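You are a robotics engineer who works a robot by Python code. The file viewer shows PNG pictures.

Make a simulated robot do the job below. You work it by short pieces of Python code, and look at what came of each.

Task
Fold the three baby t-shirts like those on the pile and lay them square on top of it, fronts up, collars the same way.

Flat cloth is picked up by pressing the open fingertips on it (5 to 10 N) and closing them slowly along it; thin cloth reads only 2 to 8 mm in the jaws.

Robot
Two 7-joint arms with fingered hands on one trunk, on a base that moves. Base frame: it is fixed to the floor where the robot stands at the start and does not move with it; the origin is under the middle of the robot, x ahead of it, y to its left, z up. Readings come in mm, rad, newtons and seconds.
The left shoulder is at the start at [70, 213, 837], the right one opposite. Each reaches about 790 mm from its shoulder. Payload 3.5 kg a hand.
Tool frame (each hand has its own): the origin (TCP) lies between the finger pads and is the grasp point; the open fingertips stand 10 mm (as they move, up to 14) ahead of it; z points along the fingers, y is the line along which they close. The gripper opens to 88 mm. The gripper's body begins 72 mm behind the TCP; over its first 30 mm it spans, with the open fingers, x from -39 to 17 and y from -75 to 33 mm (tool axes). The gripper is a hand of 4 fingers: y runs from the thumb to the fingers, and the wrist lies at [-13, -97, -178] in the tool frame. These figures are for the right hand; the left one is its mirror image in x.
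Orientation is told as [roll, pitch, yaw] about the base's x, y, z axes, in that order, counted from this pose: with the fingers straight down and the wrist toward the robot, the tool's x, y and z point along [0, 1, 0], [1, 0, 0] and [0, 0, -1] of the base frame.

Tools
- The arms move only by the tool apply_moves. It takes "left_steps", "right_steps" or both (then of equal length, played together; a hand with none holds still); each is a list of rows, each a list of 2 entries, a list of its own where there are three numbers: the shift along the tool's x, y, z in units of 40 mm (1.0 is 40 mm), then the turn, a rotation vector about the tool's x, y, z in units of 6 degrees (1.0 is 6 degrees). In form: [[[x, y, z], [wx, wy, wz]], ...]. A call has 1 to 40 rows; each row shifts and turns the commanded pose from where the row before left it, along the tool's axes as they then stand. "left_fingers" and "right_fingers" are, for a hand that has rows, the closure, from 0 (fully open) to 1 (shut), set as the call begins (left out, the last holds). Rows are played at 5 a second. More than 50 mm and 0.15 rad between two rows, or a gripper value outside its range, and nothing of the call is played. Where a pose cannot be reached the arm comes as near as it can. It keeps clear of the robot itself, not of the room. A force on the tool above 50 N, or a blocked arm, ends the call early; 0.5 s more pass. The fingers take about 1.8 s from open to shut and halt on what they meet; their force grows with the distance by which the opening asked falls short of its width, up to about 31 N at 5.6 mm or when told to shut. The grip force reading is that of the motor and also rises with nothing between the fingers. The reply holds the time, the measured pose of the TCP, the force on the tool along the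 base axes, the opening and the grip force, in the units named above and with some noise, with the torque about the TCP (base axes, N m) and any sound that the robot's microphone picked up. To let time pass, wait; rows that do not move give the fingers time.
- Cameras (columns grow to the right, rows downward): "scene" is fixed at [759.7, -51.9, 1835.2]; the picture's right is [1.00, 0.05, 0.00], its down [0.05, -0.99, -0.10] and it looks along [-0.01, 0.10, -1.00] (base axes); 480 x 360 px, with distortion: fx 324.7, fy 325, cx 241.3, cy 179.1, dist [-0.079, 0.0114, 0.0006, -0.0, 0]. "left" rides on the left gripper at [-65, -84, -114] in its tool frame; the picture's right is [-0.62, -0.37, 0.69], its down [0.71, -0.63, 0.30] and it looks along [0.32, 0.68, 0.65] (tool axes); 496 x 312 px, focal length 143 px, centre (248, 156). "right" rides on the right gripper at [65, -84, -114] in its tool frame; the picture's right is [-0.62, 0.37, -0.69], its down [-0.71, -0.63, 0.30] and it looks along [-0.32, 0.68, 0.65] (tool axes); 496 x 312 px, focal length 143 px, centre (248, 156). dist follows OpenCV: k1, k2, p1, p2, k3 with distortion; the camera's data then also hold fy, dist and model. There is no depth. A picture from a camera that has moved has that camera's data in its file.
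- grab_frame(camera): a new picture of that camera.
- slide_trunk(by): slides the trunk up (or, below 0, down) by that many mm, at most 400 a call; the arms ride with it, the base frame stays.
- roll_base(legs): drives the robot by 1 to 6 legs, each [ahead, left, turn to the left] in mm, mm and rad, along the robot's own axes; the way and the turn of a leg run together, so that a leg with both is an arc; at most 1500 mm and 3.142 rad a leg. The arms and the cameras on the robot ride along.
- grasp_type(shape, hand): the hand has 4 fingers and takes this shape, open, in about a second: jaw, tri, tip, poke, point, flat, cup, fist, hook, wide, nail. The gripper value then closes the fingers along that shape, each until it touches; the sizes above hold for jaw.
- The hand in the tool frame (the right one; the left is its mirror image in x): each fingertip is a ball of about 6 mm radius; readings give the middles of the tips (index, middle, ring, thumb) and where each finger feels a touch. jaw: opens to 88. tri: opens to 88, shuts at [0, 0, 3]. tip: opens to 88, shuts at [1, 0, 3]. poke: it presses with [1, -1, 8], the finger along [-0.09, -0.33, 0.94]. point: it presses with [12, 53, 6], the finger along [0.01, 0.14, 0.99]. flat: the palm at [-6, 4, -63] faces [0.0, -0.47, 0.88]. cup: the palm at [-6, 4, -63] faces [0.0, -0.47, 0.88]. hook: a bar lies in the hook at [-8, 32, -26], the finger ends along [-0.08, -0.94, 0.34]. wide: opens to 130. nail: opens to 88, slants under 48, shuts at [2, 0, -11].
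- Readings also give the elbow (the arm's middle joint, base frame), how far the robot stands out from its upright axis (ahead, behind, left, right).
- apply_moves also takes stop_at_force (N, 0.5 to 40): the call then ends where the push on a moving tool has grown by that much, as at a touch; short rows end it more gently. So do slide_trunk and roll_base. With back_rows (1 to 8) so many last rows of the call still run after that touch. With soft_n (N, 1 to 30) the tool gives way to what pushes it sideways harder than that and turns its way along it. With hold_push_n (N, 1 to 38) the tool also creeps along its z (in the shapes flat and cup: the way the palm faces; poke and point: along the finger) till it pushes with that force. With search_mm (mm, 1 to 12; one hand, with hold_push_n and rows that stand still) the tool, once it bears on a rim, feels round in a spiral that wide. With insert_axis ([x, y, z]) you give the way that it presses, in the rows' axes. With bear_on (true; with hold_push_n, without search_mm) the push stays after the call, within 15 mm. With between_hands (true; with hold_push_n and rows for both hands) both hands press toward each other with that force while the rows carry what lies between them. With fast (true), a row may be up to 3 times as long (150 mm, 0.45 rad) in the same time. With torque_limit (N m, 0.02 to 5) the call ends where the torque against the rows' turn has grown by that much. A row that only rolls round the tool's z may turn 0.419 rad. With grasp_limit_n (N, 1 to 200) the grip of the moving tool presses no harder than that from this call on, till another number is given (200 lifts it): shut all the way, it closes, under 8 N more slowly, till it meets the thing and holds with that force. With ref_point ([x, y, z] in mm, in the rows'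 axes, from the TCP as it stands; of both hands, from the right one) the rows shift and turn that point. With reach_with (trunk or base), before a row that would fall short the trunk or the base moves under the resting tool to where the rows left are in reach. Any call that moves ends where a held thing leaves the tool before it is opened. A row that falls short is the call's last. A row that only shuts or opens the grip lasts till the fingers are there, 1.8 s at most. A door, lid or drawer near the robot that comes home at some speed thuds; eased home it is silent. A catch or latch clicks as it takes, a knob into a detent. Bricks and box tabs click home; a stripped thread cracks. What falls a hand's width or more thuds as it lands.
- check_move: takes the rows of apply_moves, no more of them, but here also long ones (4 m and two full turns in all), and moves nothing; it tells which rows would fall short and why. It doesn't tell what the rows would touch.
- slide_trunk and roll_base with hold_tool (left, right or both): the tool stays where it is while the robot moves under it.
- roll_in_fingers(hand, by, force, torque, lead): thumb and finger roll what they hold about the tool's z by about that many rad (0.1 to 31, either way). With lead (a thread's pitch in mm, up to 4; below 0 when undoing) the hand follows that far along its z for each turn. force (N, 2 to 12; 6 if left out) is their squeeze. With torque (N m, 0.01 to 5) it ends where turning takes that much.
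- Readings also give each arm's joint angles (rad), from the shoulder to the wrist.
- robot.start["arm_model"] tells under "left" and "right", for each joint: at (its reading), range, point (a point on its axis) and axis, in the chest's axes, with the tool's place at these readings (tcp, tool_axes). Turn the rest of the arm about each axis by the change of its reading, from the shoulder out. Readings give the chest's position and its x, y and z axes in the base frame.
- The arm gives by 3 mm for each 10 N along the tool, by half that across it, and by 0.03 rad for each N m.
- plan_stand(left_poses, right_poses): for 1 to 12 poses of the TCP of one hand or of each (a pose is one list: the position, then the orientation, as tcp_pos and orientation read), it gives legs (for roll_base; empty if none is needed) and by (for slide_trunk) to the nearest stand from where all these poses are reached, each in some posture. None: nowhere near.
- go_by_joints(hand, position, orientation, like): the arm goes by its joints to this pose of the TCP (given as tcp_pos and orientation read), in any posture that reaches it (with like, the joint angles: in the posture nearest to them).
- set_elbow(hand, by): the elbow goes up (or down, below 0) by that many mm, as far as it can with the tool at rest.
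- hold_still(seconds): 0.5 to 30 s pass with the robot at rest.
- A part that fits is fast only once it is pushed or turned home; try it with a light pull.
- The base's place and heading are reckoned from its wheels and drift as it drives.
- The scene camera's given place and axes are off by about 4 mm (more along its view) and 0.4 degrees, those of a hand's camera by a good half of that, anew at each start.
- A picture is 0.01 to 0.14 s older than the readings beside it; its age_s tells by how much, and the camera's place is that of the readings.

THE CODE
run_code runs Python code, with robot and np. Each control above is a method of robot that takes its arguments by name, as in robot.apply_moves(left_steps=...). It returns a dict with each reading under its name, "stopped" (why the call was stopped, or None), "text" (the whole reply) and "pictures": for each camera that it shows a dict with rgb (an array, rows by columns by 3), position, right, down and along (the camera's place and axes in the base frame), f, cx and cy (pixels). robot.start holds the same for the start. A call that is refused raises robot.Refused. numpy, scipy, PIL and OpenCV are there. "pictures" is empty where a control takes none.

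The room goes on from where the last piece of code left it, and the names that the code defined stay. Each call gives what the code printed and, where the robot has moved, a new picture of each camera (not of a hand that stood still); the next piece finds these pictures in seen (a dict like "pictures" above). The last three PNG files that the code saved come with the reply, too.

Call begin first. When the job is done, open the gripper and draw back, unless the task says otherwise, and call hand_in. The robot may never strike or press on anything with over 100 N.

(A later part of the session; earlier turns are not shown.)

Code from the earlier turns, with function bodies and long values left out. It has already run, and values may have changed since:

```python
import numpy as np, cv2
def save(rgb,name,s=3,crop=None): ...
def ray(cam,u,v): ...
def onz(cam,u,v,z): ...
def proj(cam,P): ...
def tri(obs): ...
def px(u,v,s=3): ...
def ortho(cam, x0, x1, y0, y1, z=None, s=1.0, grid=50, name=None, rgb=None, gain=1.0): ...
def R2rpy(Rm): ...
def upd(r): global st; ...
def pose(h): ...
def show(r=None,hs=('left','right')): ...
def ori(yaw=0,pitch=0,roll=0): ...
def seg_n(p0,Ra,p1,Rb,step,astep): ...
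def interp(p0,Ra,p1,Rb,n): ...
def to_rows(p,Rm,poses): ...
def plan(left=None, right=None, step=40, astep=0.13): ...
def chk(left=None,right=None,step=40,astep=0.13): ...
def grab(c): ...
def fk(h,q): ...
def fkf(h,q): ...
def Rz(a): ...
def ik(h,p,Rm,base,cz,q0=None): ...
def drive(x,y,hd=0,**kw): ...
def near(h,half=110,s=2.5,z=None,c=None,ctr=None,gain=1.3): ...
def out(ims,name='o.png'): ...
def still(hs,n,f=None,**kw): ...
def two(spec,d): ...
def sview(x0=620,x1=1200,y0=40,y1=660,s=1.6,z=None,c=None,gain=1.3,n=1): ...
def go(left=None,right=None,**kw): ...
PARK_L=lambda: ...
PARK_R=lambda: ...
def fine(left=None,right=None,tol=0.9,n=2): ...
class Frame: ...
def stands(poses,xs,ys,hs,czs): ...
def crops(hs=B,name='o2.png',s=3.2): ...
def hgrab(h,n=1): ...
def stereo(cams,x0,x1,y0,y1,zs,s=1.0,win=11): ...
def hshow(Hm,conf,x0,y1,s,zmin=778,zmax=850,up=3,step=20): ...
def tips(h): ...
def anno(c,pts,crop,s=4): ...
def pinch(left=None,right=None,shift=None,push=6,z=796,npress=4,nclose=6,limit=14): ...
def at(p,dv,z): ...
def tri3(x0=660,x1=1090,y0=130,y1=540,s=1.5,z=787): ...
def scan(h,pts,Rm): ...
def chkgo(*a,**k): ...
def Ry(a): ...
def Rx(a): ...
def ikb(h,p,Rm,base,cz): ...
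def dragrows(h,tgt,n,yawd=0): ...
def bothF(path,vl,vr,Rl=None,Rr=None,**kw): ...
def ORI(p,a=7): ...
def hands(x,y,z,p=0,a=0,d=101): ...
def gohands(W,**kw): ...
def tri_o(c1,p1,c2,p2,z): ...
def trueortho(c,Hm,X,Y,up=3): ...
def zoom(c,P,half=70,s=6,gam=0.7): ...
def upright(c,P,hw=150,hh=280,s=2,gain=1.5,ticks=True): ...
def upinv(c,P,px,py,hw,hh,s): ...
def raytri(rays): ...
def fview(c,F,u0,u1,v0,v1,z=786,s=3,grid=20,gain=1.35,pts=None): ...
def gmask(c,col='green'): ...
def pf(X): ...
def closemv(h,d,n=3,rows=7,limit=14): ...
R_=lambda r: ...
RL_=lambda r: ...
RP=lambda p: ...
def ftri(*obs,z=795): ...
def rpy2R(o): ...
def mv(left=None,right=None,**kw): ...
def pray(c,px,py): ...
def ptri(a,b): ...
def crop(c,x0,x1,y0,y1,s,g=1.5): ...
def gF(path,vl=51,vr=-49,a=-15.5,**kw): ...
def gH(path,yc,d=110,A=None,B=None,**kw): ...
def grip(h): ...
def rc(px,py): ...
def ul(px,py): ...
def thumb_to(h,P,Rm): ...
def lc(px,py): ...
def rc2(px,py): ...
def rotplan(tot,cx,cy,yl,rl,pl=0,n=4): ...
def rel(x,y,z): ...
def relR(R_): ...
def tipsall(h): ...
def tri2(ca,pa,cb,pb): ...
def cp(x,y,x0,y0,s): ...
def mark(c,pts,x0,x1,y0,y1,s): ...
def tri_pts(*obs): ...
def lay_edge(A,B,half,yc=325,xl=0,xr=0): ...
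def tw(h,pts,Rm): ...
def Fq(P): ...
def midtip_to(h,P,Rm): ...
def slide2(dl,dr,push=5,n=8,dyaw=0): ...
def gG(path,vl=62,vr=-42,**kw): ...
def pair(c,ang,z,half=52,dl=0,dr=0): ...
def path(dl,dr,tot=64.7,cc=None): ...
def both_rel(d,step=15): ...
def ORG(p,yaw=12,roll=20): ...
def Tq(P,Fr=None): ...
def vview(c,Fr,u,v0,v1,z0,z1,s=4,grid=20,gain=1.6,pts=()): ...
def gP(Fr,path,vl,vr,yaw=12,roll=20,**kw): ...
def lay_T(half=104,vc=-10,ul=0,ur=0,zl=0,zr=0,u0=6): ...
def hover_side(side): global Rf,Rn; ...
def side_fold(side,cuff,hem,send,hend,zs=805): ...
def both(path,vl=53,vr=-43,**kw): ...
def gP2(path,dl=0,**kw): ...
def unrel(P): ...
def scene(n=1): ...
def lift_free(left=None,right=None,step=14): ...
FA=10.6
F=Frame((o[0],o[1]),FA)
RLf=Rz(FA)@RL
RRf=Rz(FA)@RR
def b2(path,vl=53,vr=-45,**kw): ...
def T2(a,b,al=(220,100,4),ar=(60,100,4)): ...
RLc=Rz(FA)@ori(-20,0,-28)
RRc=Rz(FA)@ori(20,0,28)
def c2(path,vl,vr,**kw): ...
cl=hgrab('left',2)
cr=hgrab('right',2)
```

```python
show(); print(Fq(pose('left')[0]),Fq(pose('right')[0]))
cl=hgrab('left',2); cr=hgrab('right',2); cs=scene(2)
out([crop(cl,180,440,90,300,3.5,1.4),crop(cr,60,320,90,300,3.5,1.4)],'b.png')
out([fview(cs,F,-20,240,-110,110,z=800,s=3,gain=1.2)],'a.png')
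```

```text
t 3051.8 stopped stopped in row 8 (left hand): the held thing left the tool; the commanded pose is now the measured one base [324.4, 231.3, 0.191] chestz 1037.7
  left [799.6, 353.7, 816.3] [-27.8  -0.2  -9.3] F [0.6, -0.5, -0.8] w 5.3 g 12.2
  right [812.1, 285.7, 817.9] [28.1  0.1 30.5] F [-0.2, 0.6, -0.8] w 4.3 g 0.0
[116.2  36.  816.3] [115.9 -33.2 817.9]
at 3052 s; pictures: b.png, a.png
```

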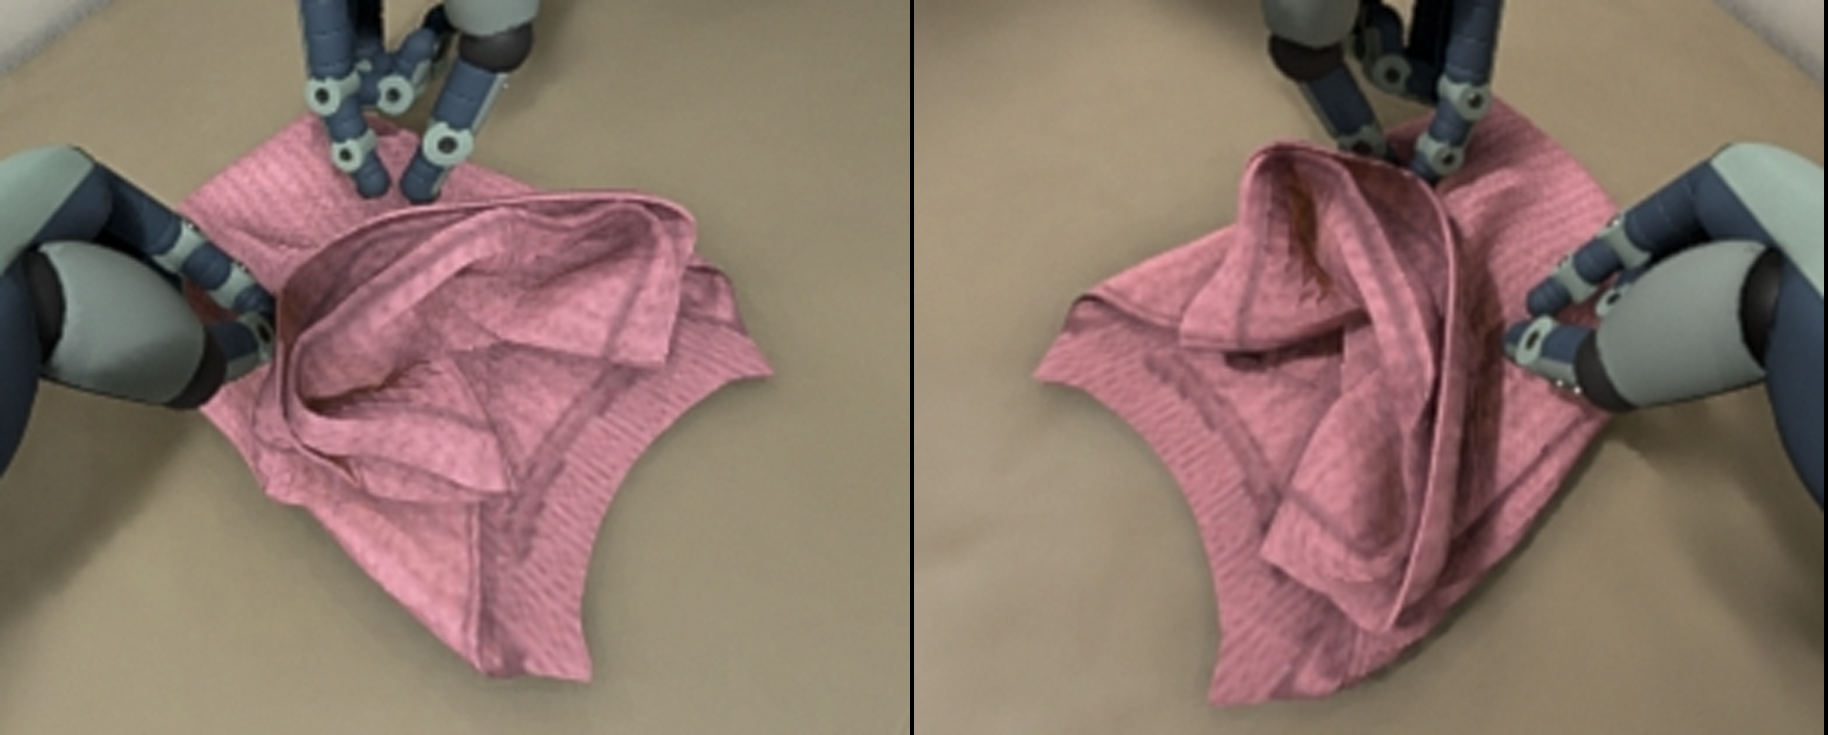

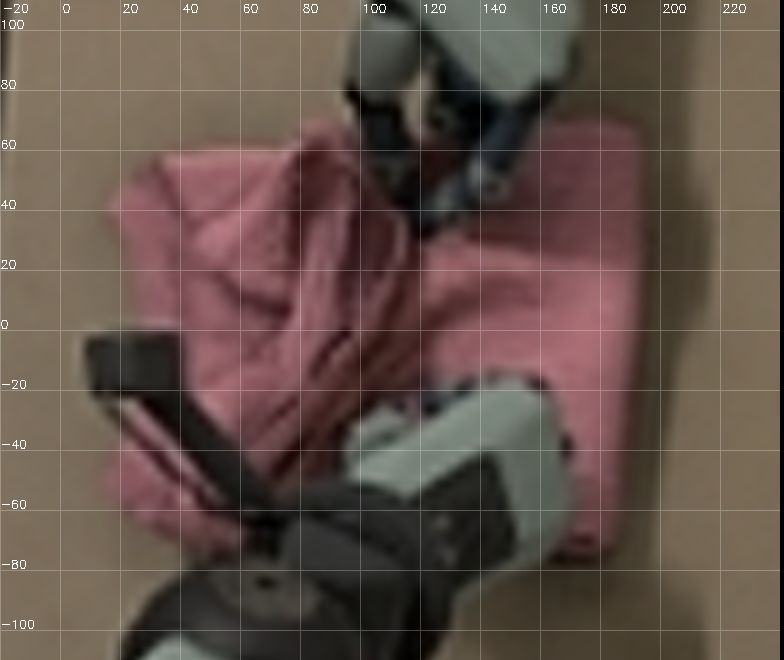

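```python
def c2f(path,vl,vr,step=8):
    for u,z in path:
        lift_free(left=[(F(u,vl,z),RLc)],right=[(F(u,vr,z),RRc)],step=step)
c2f([(95,819),(72,818)],38,-36); show()
cl=hgrab('left',2); cr=hgrab('right',2); cs=scene(2)
out([crop(cl,180,440,90,300,3.5,1.4),crop(cr,60,320,90,300,3.5,1.4)],'b.png')
out([fview(cs,F,-20,240,-110,110,z=800,s=3,gain=1.2)],'a.png')
```

```text
t 3054.4 stopped None base [324.4, 231.3, 0.191] chestz 1037.3
  left [755.8, 348.4, 818.0] [-28.    0.2  -9.2] F [0.3, 0.5, 0.4] w 5.3 g 12.0
  right [768.3, 275.5, 817.4] [28.1  0.1 30.4] F [-0.2, 1.0, 0.2] w 4.3 g 0.0
at 3054 s; pictures: scene, right, left, b.png, a.png
```

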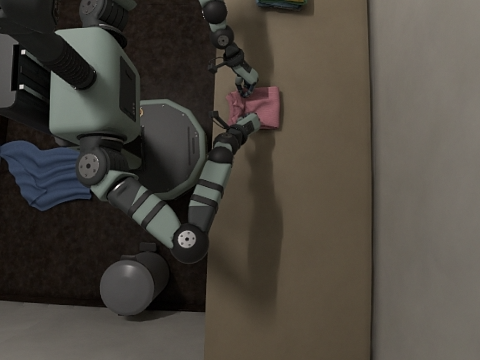

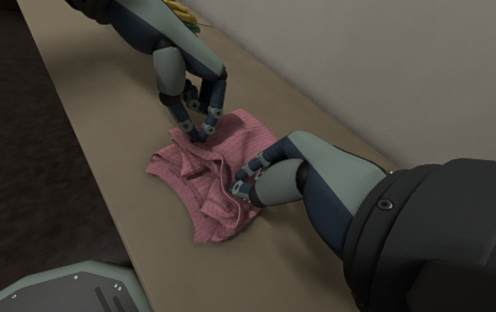

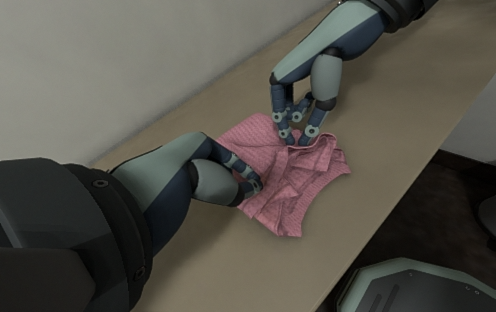

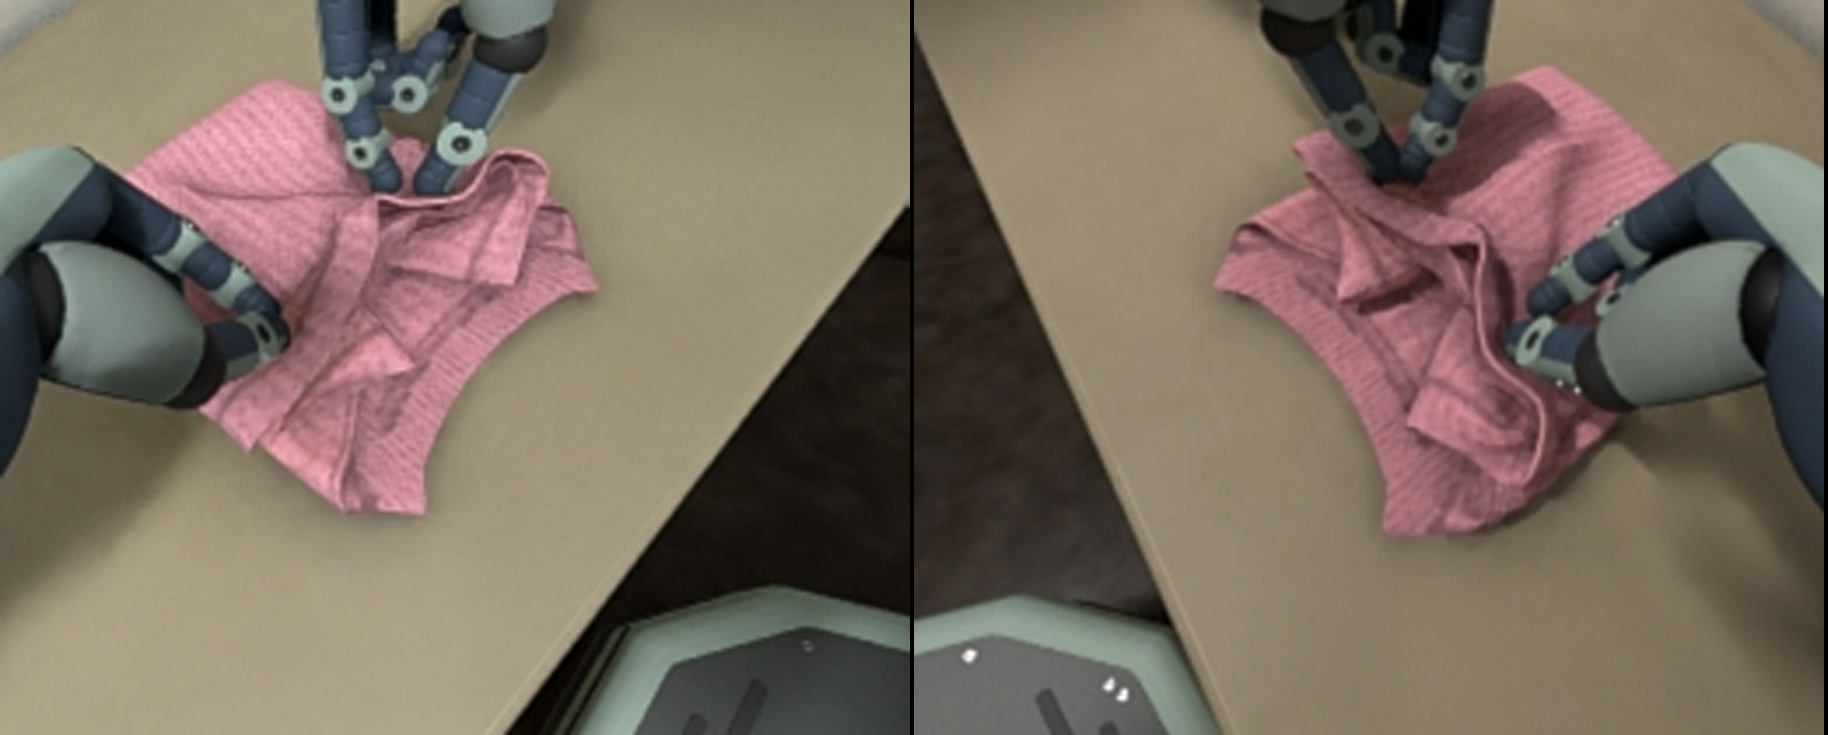

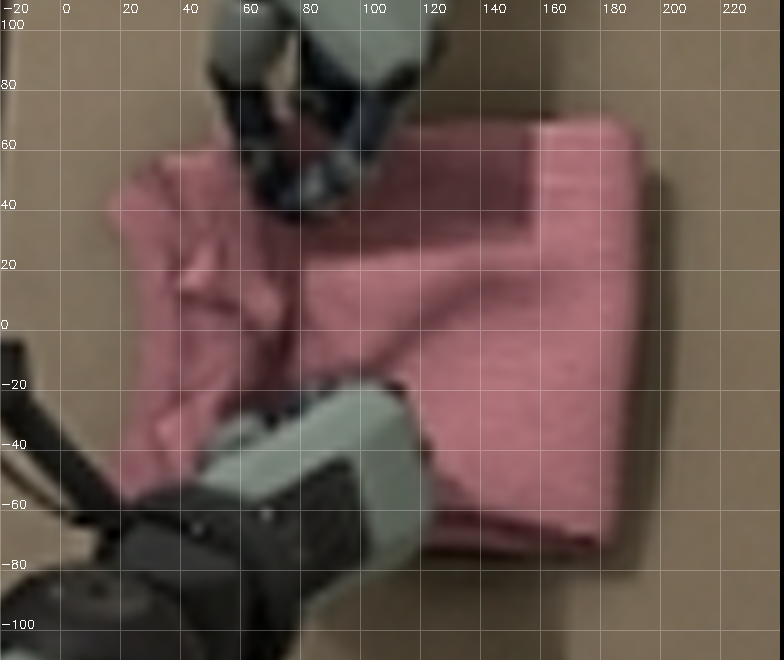

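```python
c2f([(55,813),(35,810),(25,822),(40,870)],40,-38); show()
go(left=[(F(130,110,890),RLf)],right=[(F(130,-110,890),RRf)],quiet=True,lf=0.9,rf=0.9)
cs=scene(2); cl=hgrab('left',2); cr=hgrab('right',2)
out([fview(cs,F,-20,240,-110,110,z=800,s=3,gain=1.2),fview(cl,F,-20,240,-110,110,z=800,s=3,gain=1.4)],'a.png')
out([crop(cl,250,470,100,290,4,1.4),crop(cr,30,250,100,290,4,1.4)],'b.png')
```

```text
t 3059.3 stopped None base [324.4, 231.3, 0.191] chestz 1038.1
  left [724.9, 342.9, 870.4] [-27.9  -0.1  -9.6] F [-0.6, -0.3, 0.5] w 5.3 g 12.0
  right [737.8, 265.5, 868.5] [28.   0.  30.6] F [-0.5, 1.0, -0.3] w 4.3 g 0.0
at 3061 s; pictures: scene, right, left, a.png, b.png
```

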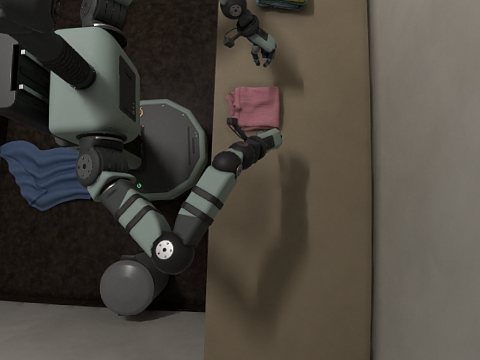

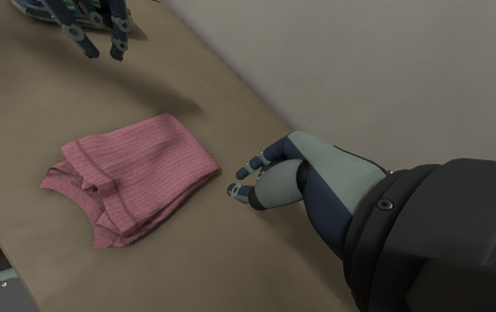

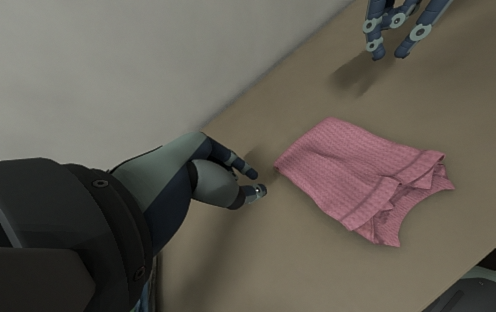

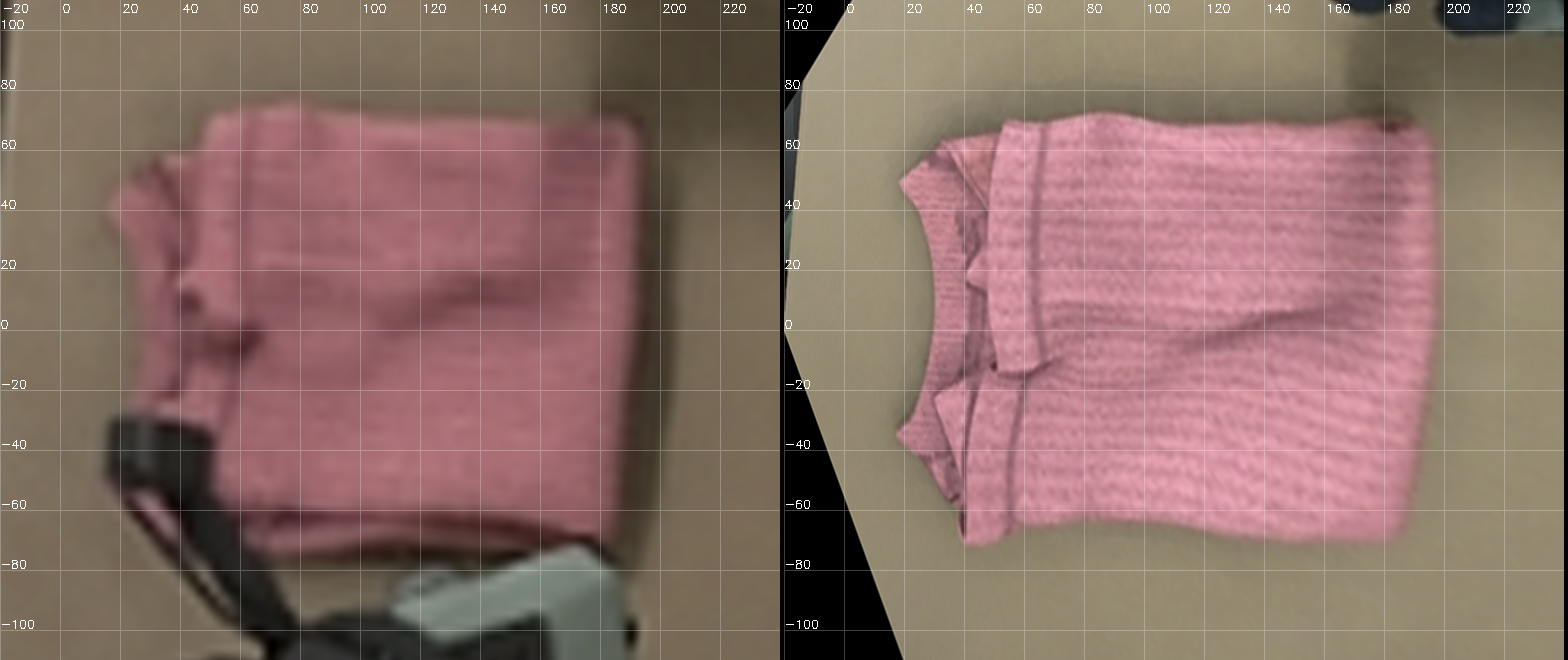

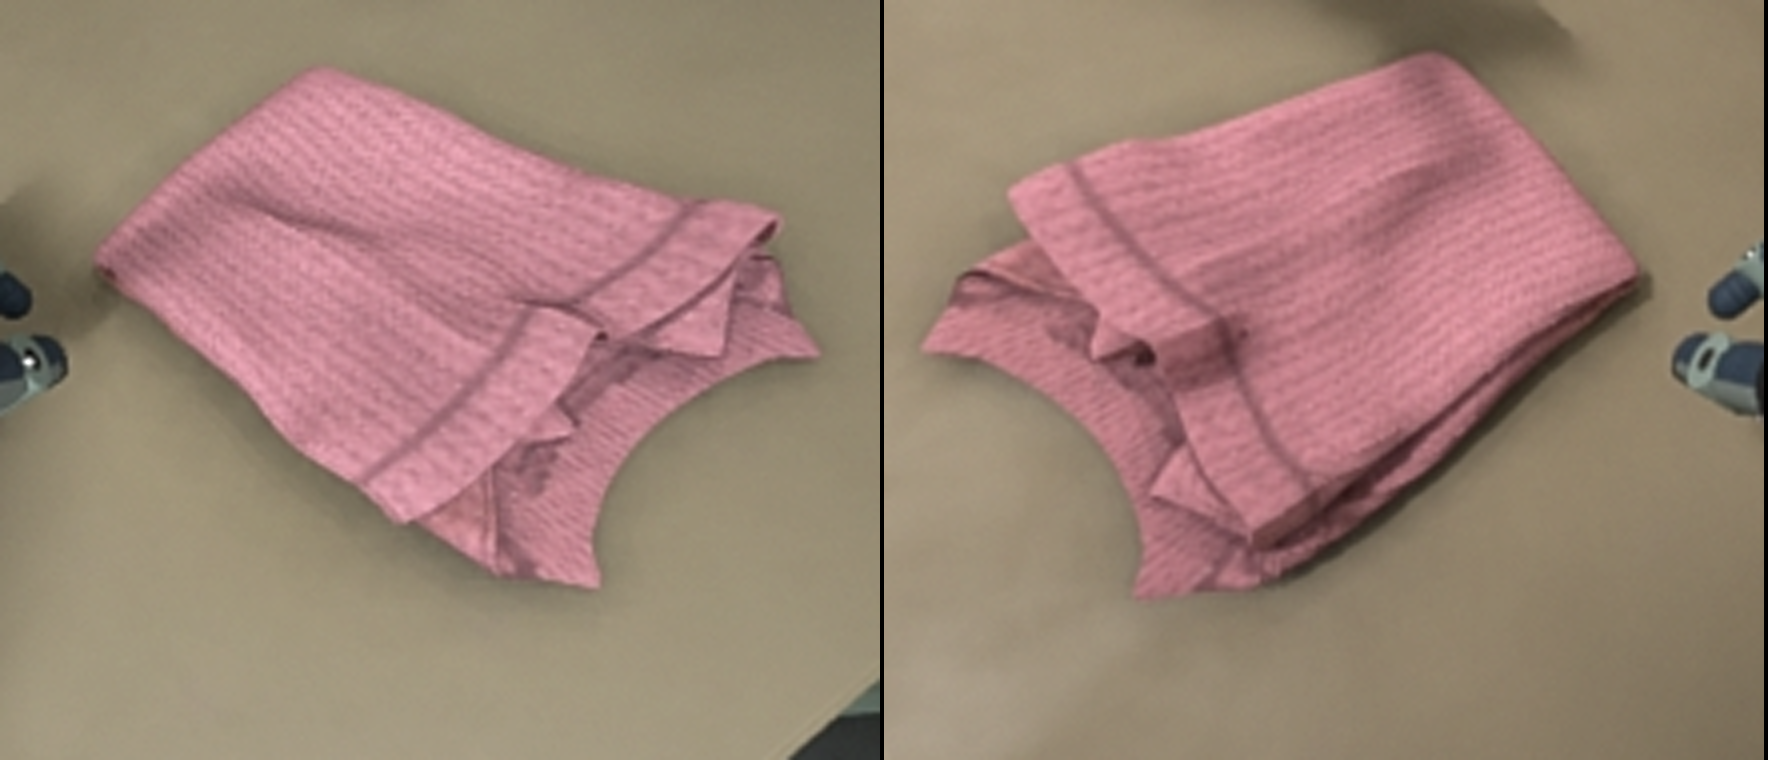

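```python
go(left=[(F(72,54,850),RLf)],right=[(F(66,-44,850),RRf)],quiet=True,lf=0.7,rf=0.7)
pinch(left=(F(72,54,0),RLf),right=(F(66,-44,0),RRf),push=4,z=808,npress=5,nclose=6,limit=12)
pl,pr=Fq(pose('left')[0]),Fq(pose('right')[0]); print(pl,pr)
go(left=[(F(70,54,818),RLf)],right=[(F(65,-45,818),RRf)],quiet=True,step=6); show()
cs=scene(2); cl=hgrab('left',2); cr=hgrab('right',2)
out([crop(cl,180,420,80,280,3.7,1.4),crop(cr,90,330,80,280,3.7,1.4)],'b.png')
out([fview(cs,F,-20,240,-110,110,z=800,s=3,gain=1.2)],'a.png')
```

```text
t 3064.6 stopped None base [324.4, 231.3, 0.191] chestz 1037.6
  left [752.3, 360.6, 801.5] [-20.    0.1  -1.7] F [0.1, -0.1, 0.9] w 25.6 g 0.1
  right [763.4, 268.6, 801.3] [20.2  0.1 22.5] F [1.1, -0.9, 1.4] w 27.0 g 0.0
t 3067.9 stopped stopped in row 6 (right hand): the force on the tool passed its limit at 63 N (the readings are from after the stop); the commanded pose is now the measured one base [324.4, 231.3, 0.191] chestz 1037.5
  left [750.9, 357.1, 798.5] [-20.1   0.   -1.7] F [-0.2, -0.2, 3.1] w 0.2 g 11.9
  right [760.9, 270.5, 799.0] [20.2  0.  22.6] F [0.8, 0.8, 2.7] w 0.0 g 11.9
[[[-1.0, 2.9, 3.8], [3.4, -6.7, 2.9]], [[1.2, 1.3, 3.4], [-2.3, -4.1, 4.3]]]
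[ 68.9  48.3 798.5] [ 62.8 -38.7 799. ]
t 3069.3 stopped None base [324.4, 231.3, 0.191] chestz 1037.5
  left [750.8, 361.7, 817.5] [-20.   -0.1  -1.8] F [-0.2, -0.5, -0.2] w 0.2 g 12.0
  right [765.4, 264.5, 817.1] [20.2  0.  22.6] F [0.1, 0.1, -0.3] w 0.0 g 12.0
at 3069 s; hardest force stop 63 N; pictures: scene, right, left, b.png, a.png
```

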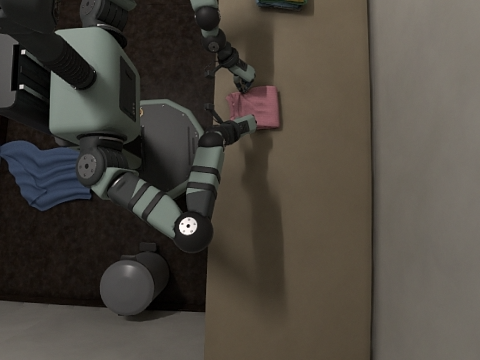

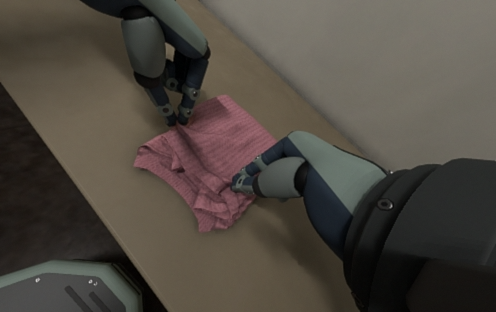

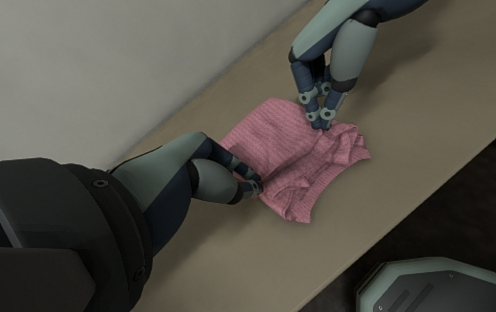

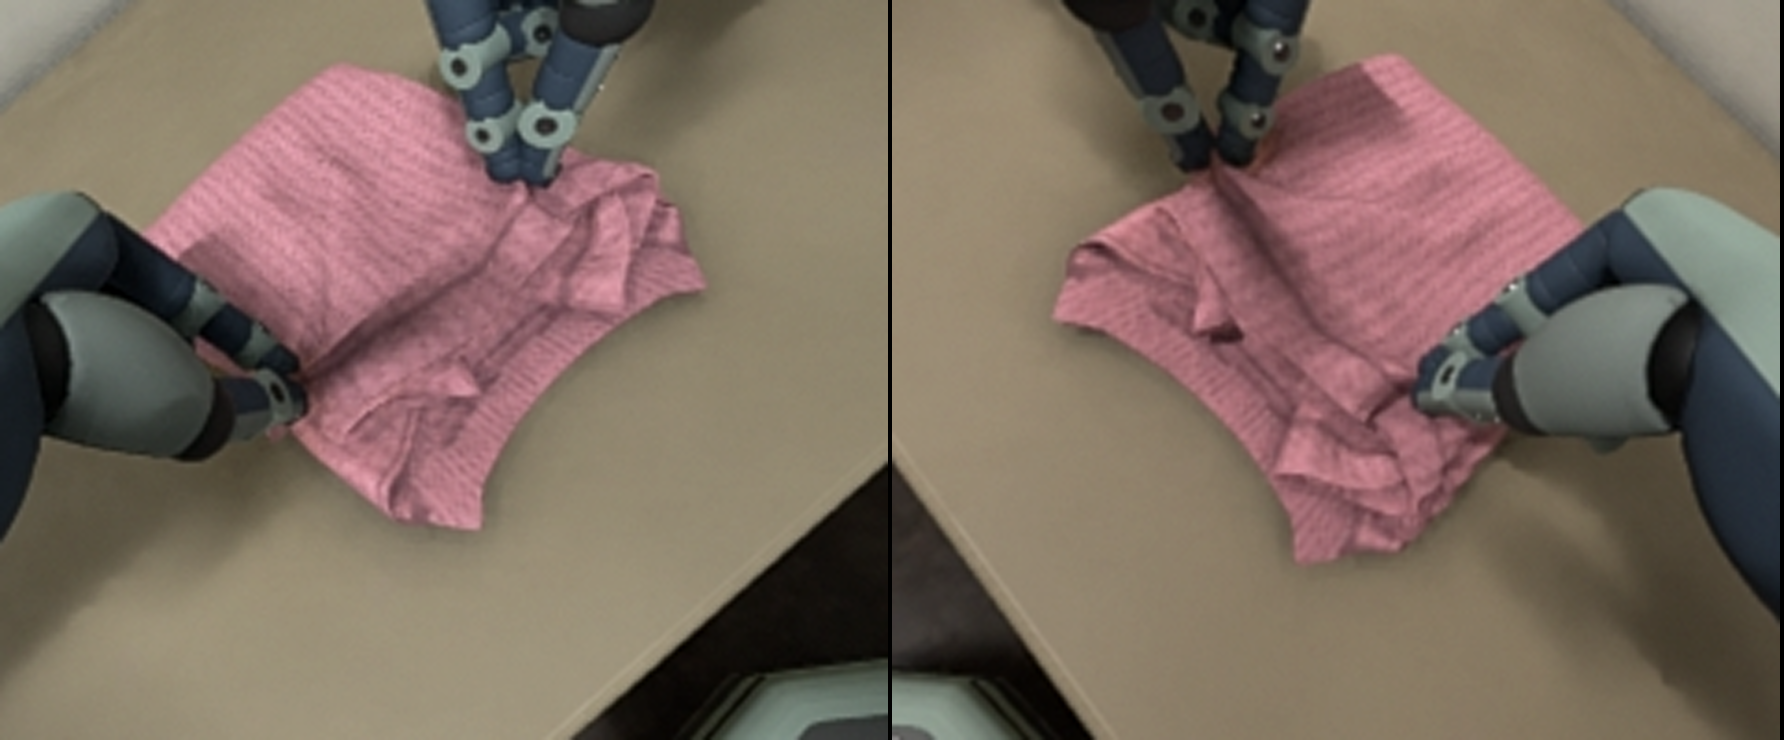

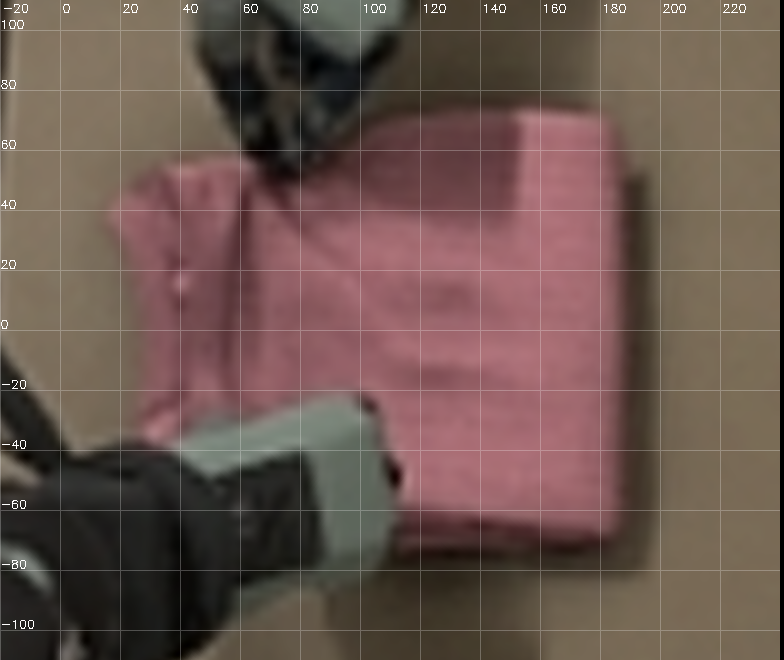

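```python
lift_free(left=[(F(56,53,818),RLf)],right=[(F(56,-51,818),RRf)],step=5); show()
cs=scene(2); cl=hgrab('left',2); cr=hgrab('right',2)
out([crop(cl,180,420,80,280,3.7,1.4),crop(cr,90,330,80,280,3.7,1.4)],'b.png')
out([fview(cs,F,-20,240,-110,110,z=800,s=3,gain=1.2)],'a.png')
```

```text
t 3070.3 stopped None base [324.4, 231.3, 0.191] chestz 1037.6
  left [739.8, 361.3, 817.7] [-20.2   0.   -1.3] F [0.0, -1.4, 0.5] w 0.2 g 11.4
  right [755.8, 257.4, 816.5] [20.2  0.  22.6] F [0.0, 0.2, -0.5] w 0.0 g 12.4
at 3070 s; pictures: scene, right, left, b.png, a.png
```

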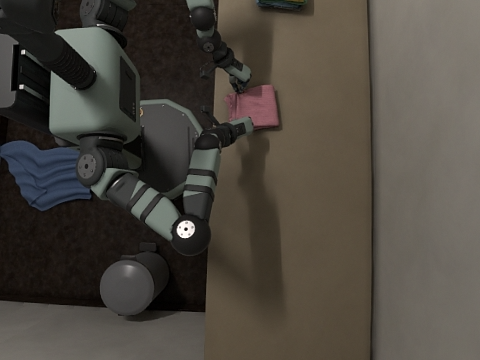

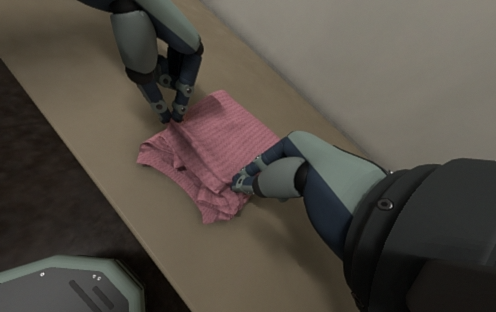

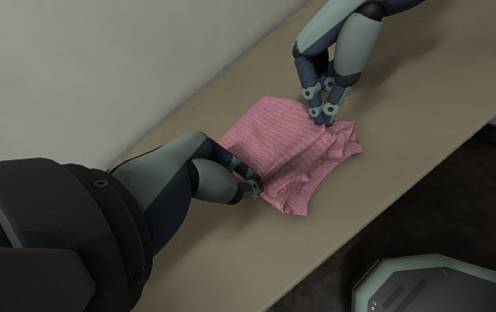

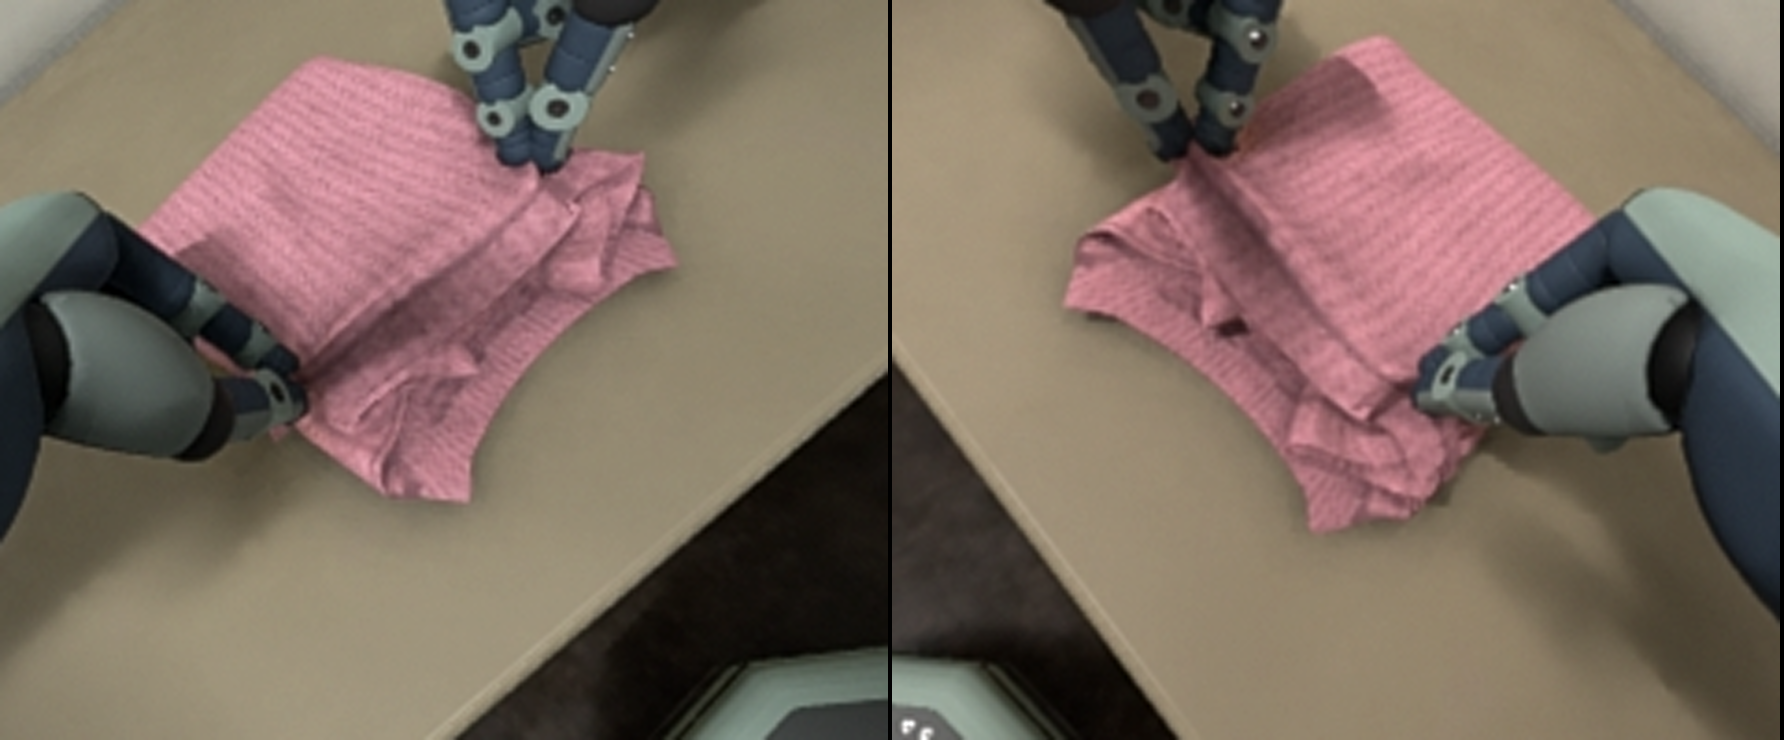

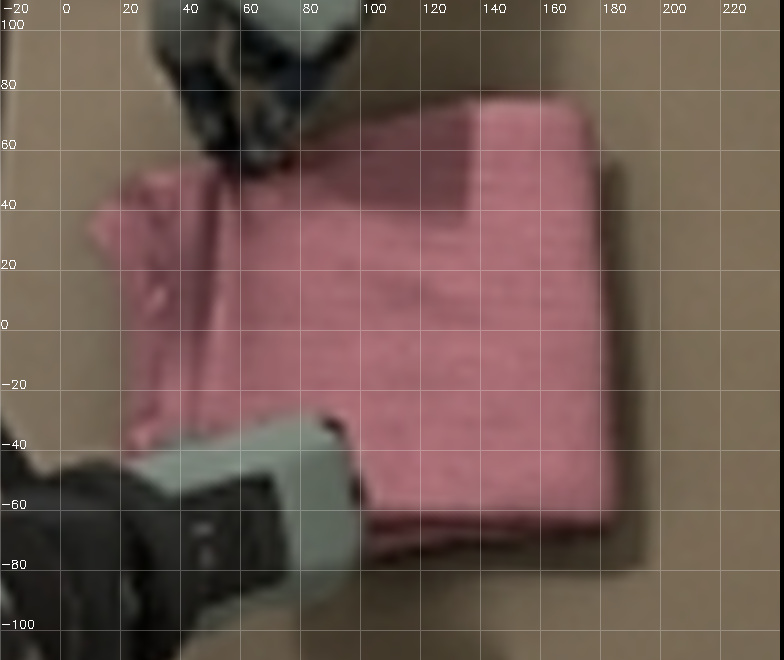

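```python
still(('left','right'),4,f=0.7); show()
lift_free(left=[(F(54,58,850),RLf)],right=[(F(54,-56,850),RRf)],step=10)
def insp():
    global cs,cl,cr
    go(left=[(F(130,110,890),RLf)],right=[(F(130,-110,890),RRf)],quiet=True,lf=0.9,rf=0.9)
    cs=scene(2); cl=hgrab('left',2); cr=hgrab('right',2)
    out([fview(cs,F,-20,240,-110,110,z=800,s=3,gain=1.2),fview(cl,F,-20,240,-110,110,z=800,s=3,gain=1.4)],'a.png')
    out([crop(cl,250,470,100,290,4,1.4),crop(cr,30,250,100,290,4,1.4)],'b.png')
insp()
```

```text
t 3071.9 stopped None base [324.4, 231.3, 0.191] chestz 1037.6
  left [739.8, 361.2, 817.4] [-20.2   0.1  -1.3] F [-0.1, 0.1, -0.1] w 28.3 g 0.1
  right [755.9, 257.6, 816.4] [20.2  0.  22.6] F [0.0, 0.0, -0.3] w 29.1 g 0.0
at 3074 s; pictures: scene, right, left, a.png, b.png
```

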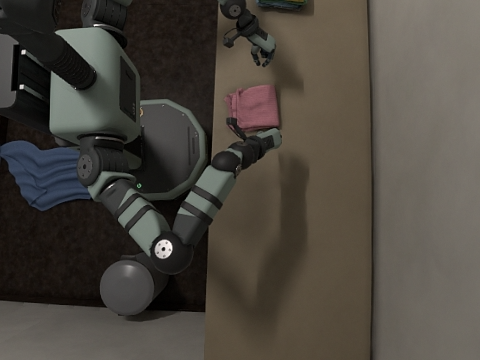

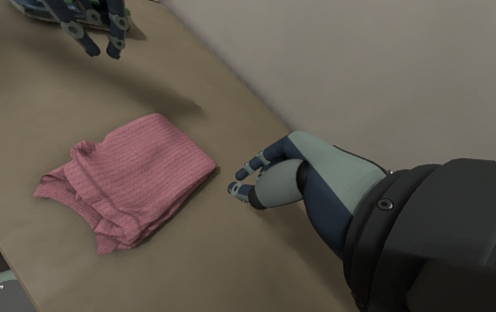

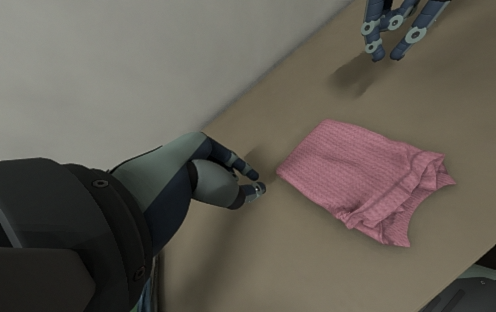

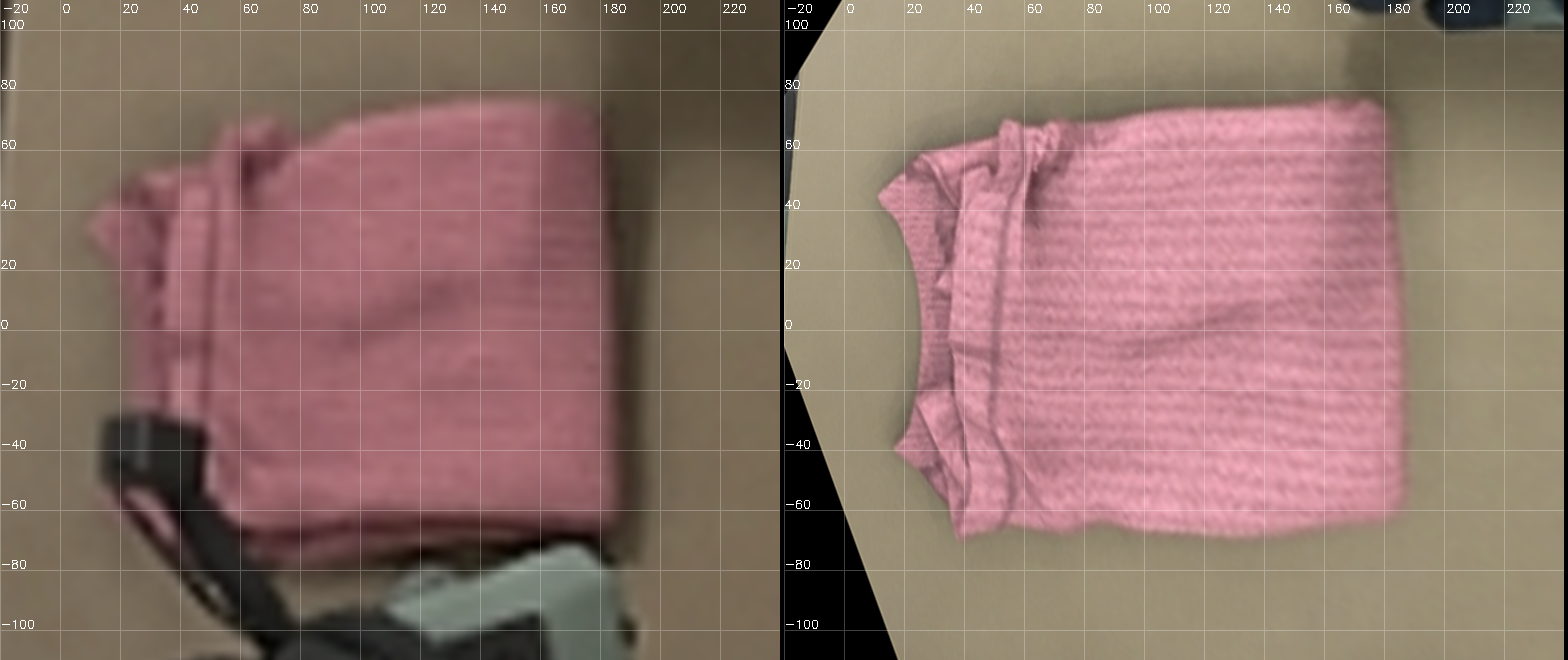

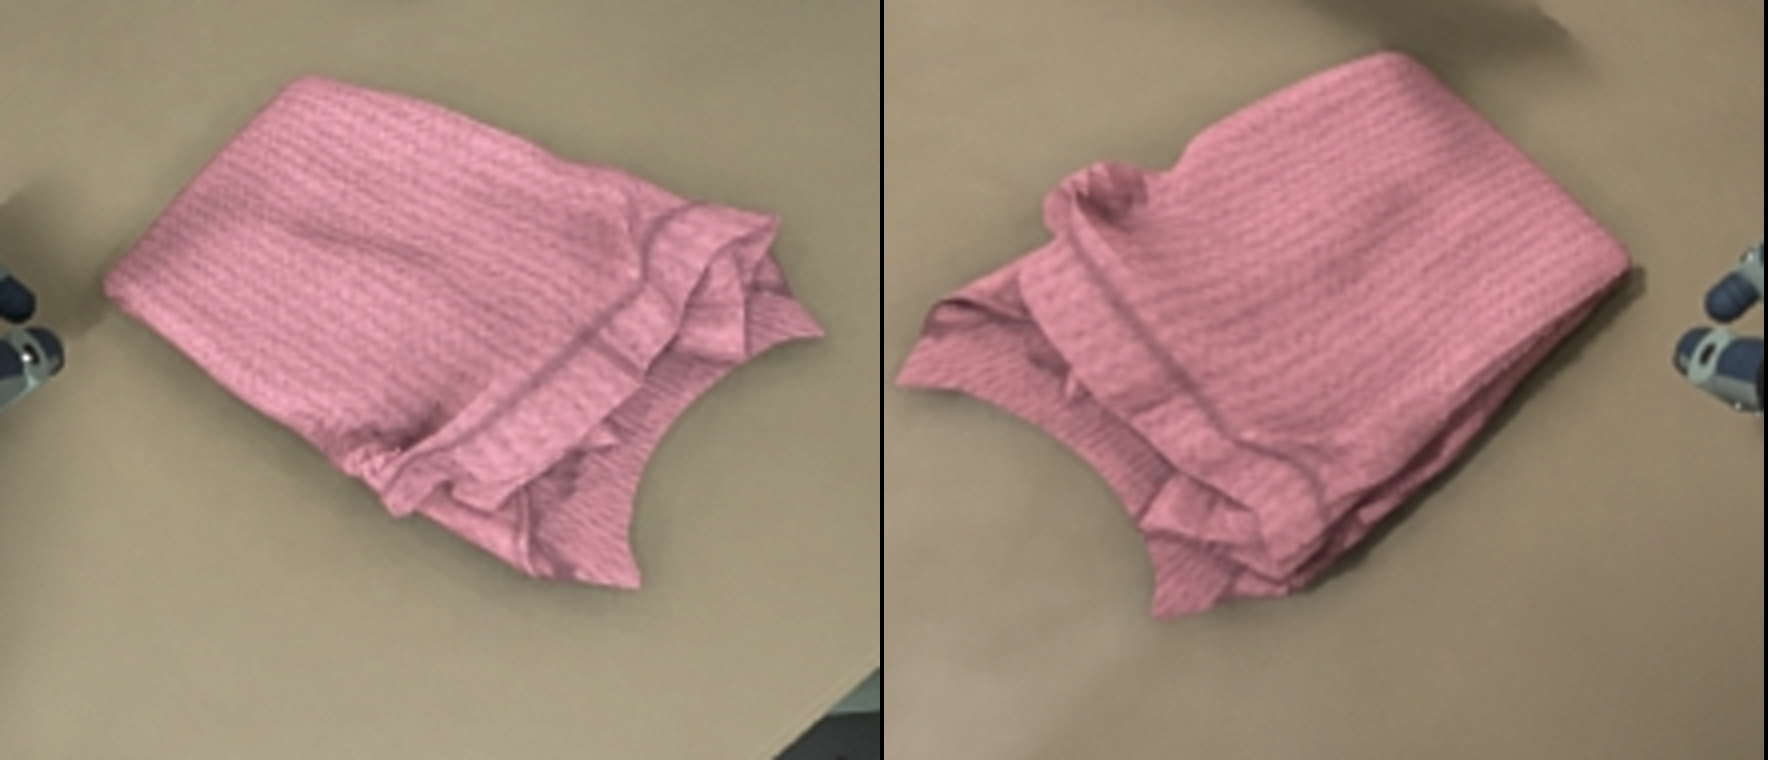

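```python
go(left=[(F(135,100,830),RLc)],quiet=True)
cl=hgrab('left',3)
print(np.asarray(proj(cl,F(62,60,812)[None])))
go(left=[(F(150,120,900),RLf)],right=[(F(125,-10,860),RRf)],quiet=True)
cr=hgrab('right',3)
def cen(c,P,w=55,s=8,g=1.4):
    p=np.asarray(proj(c,np.array(P)[None])).ravel(); x=int(np.clip(p[0],w,496-w)); y=int(np.clip(p[1],w,312-w))
    return crop(c,x-w,x+w,y-w,y+w,s,g)
out([cen(cl,F(62,60,812)),cen(cr,F(62,60,812))],'b.png')
```

```text
[[343.39169332 202.45087054]]
at 3077 s; pictures: scene, right, left, b.png
```

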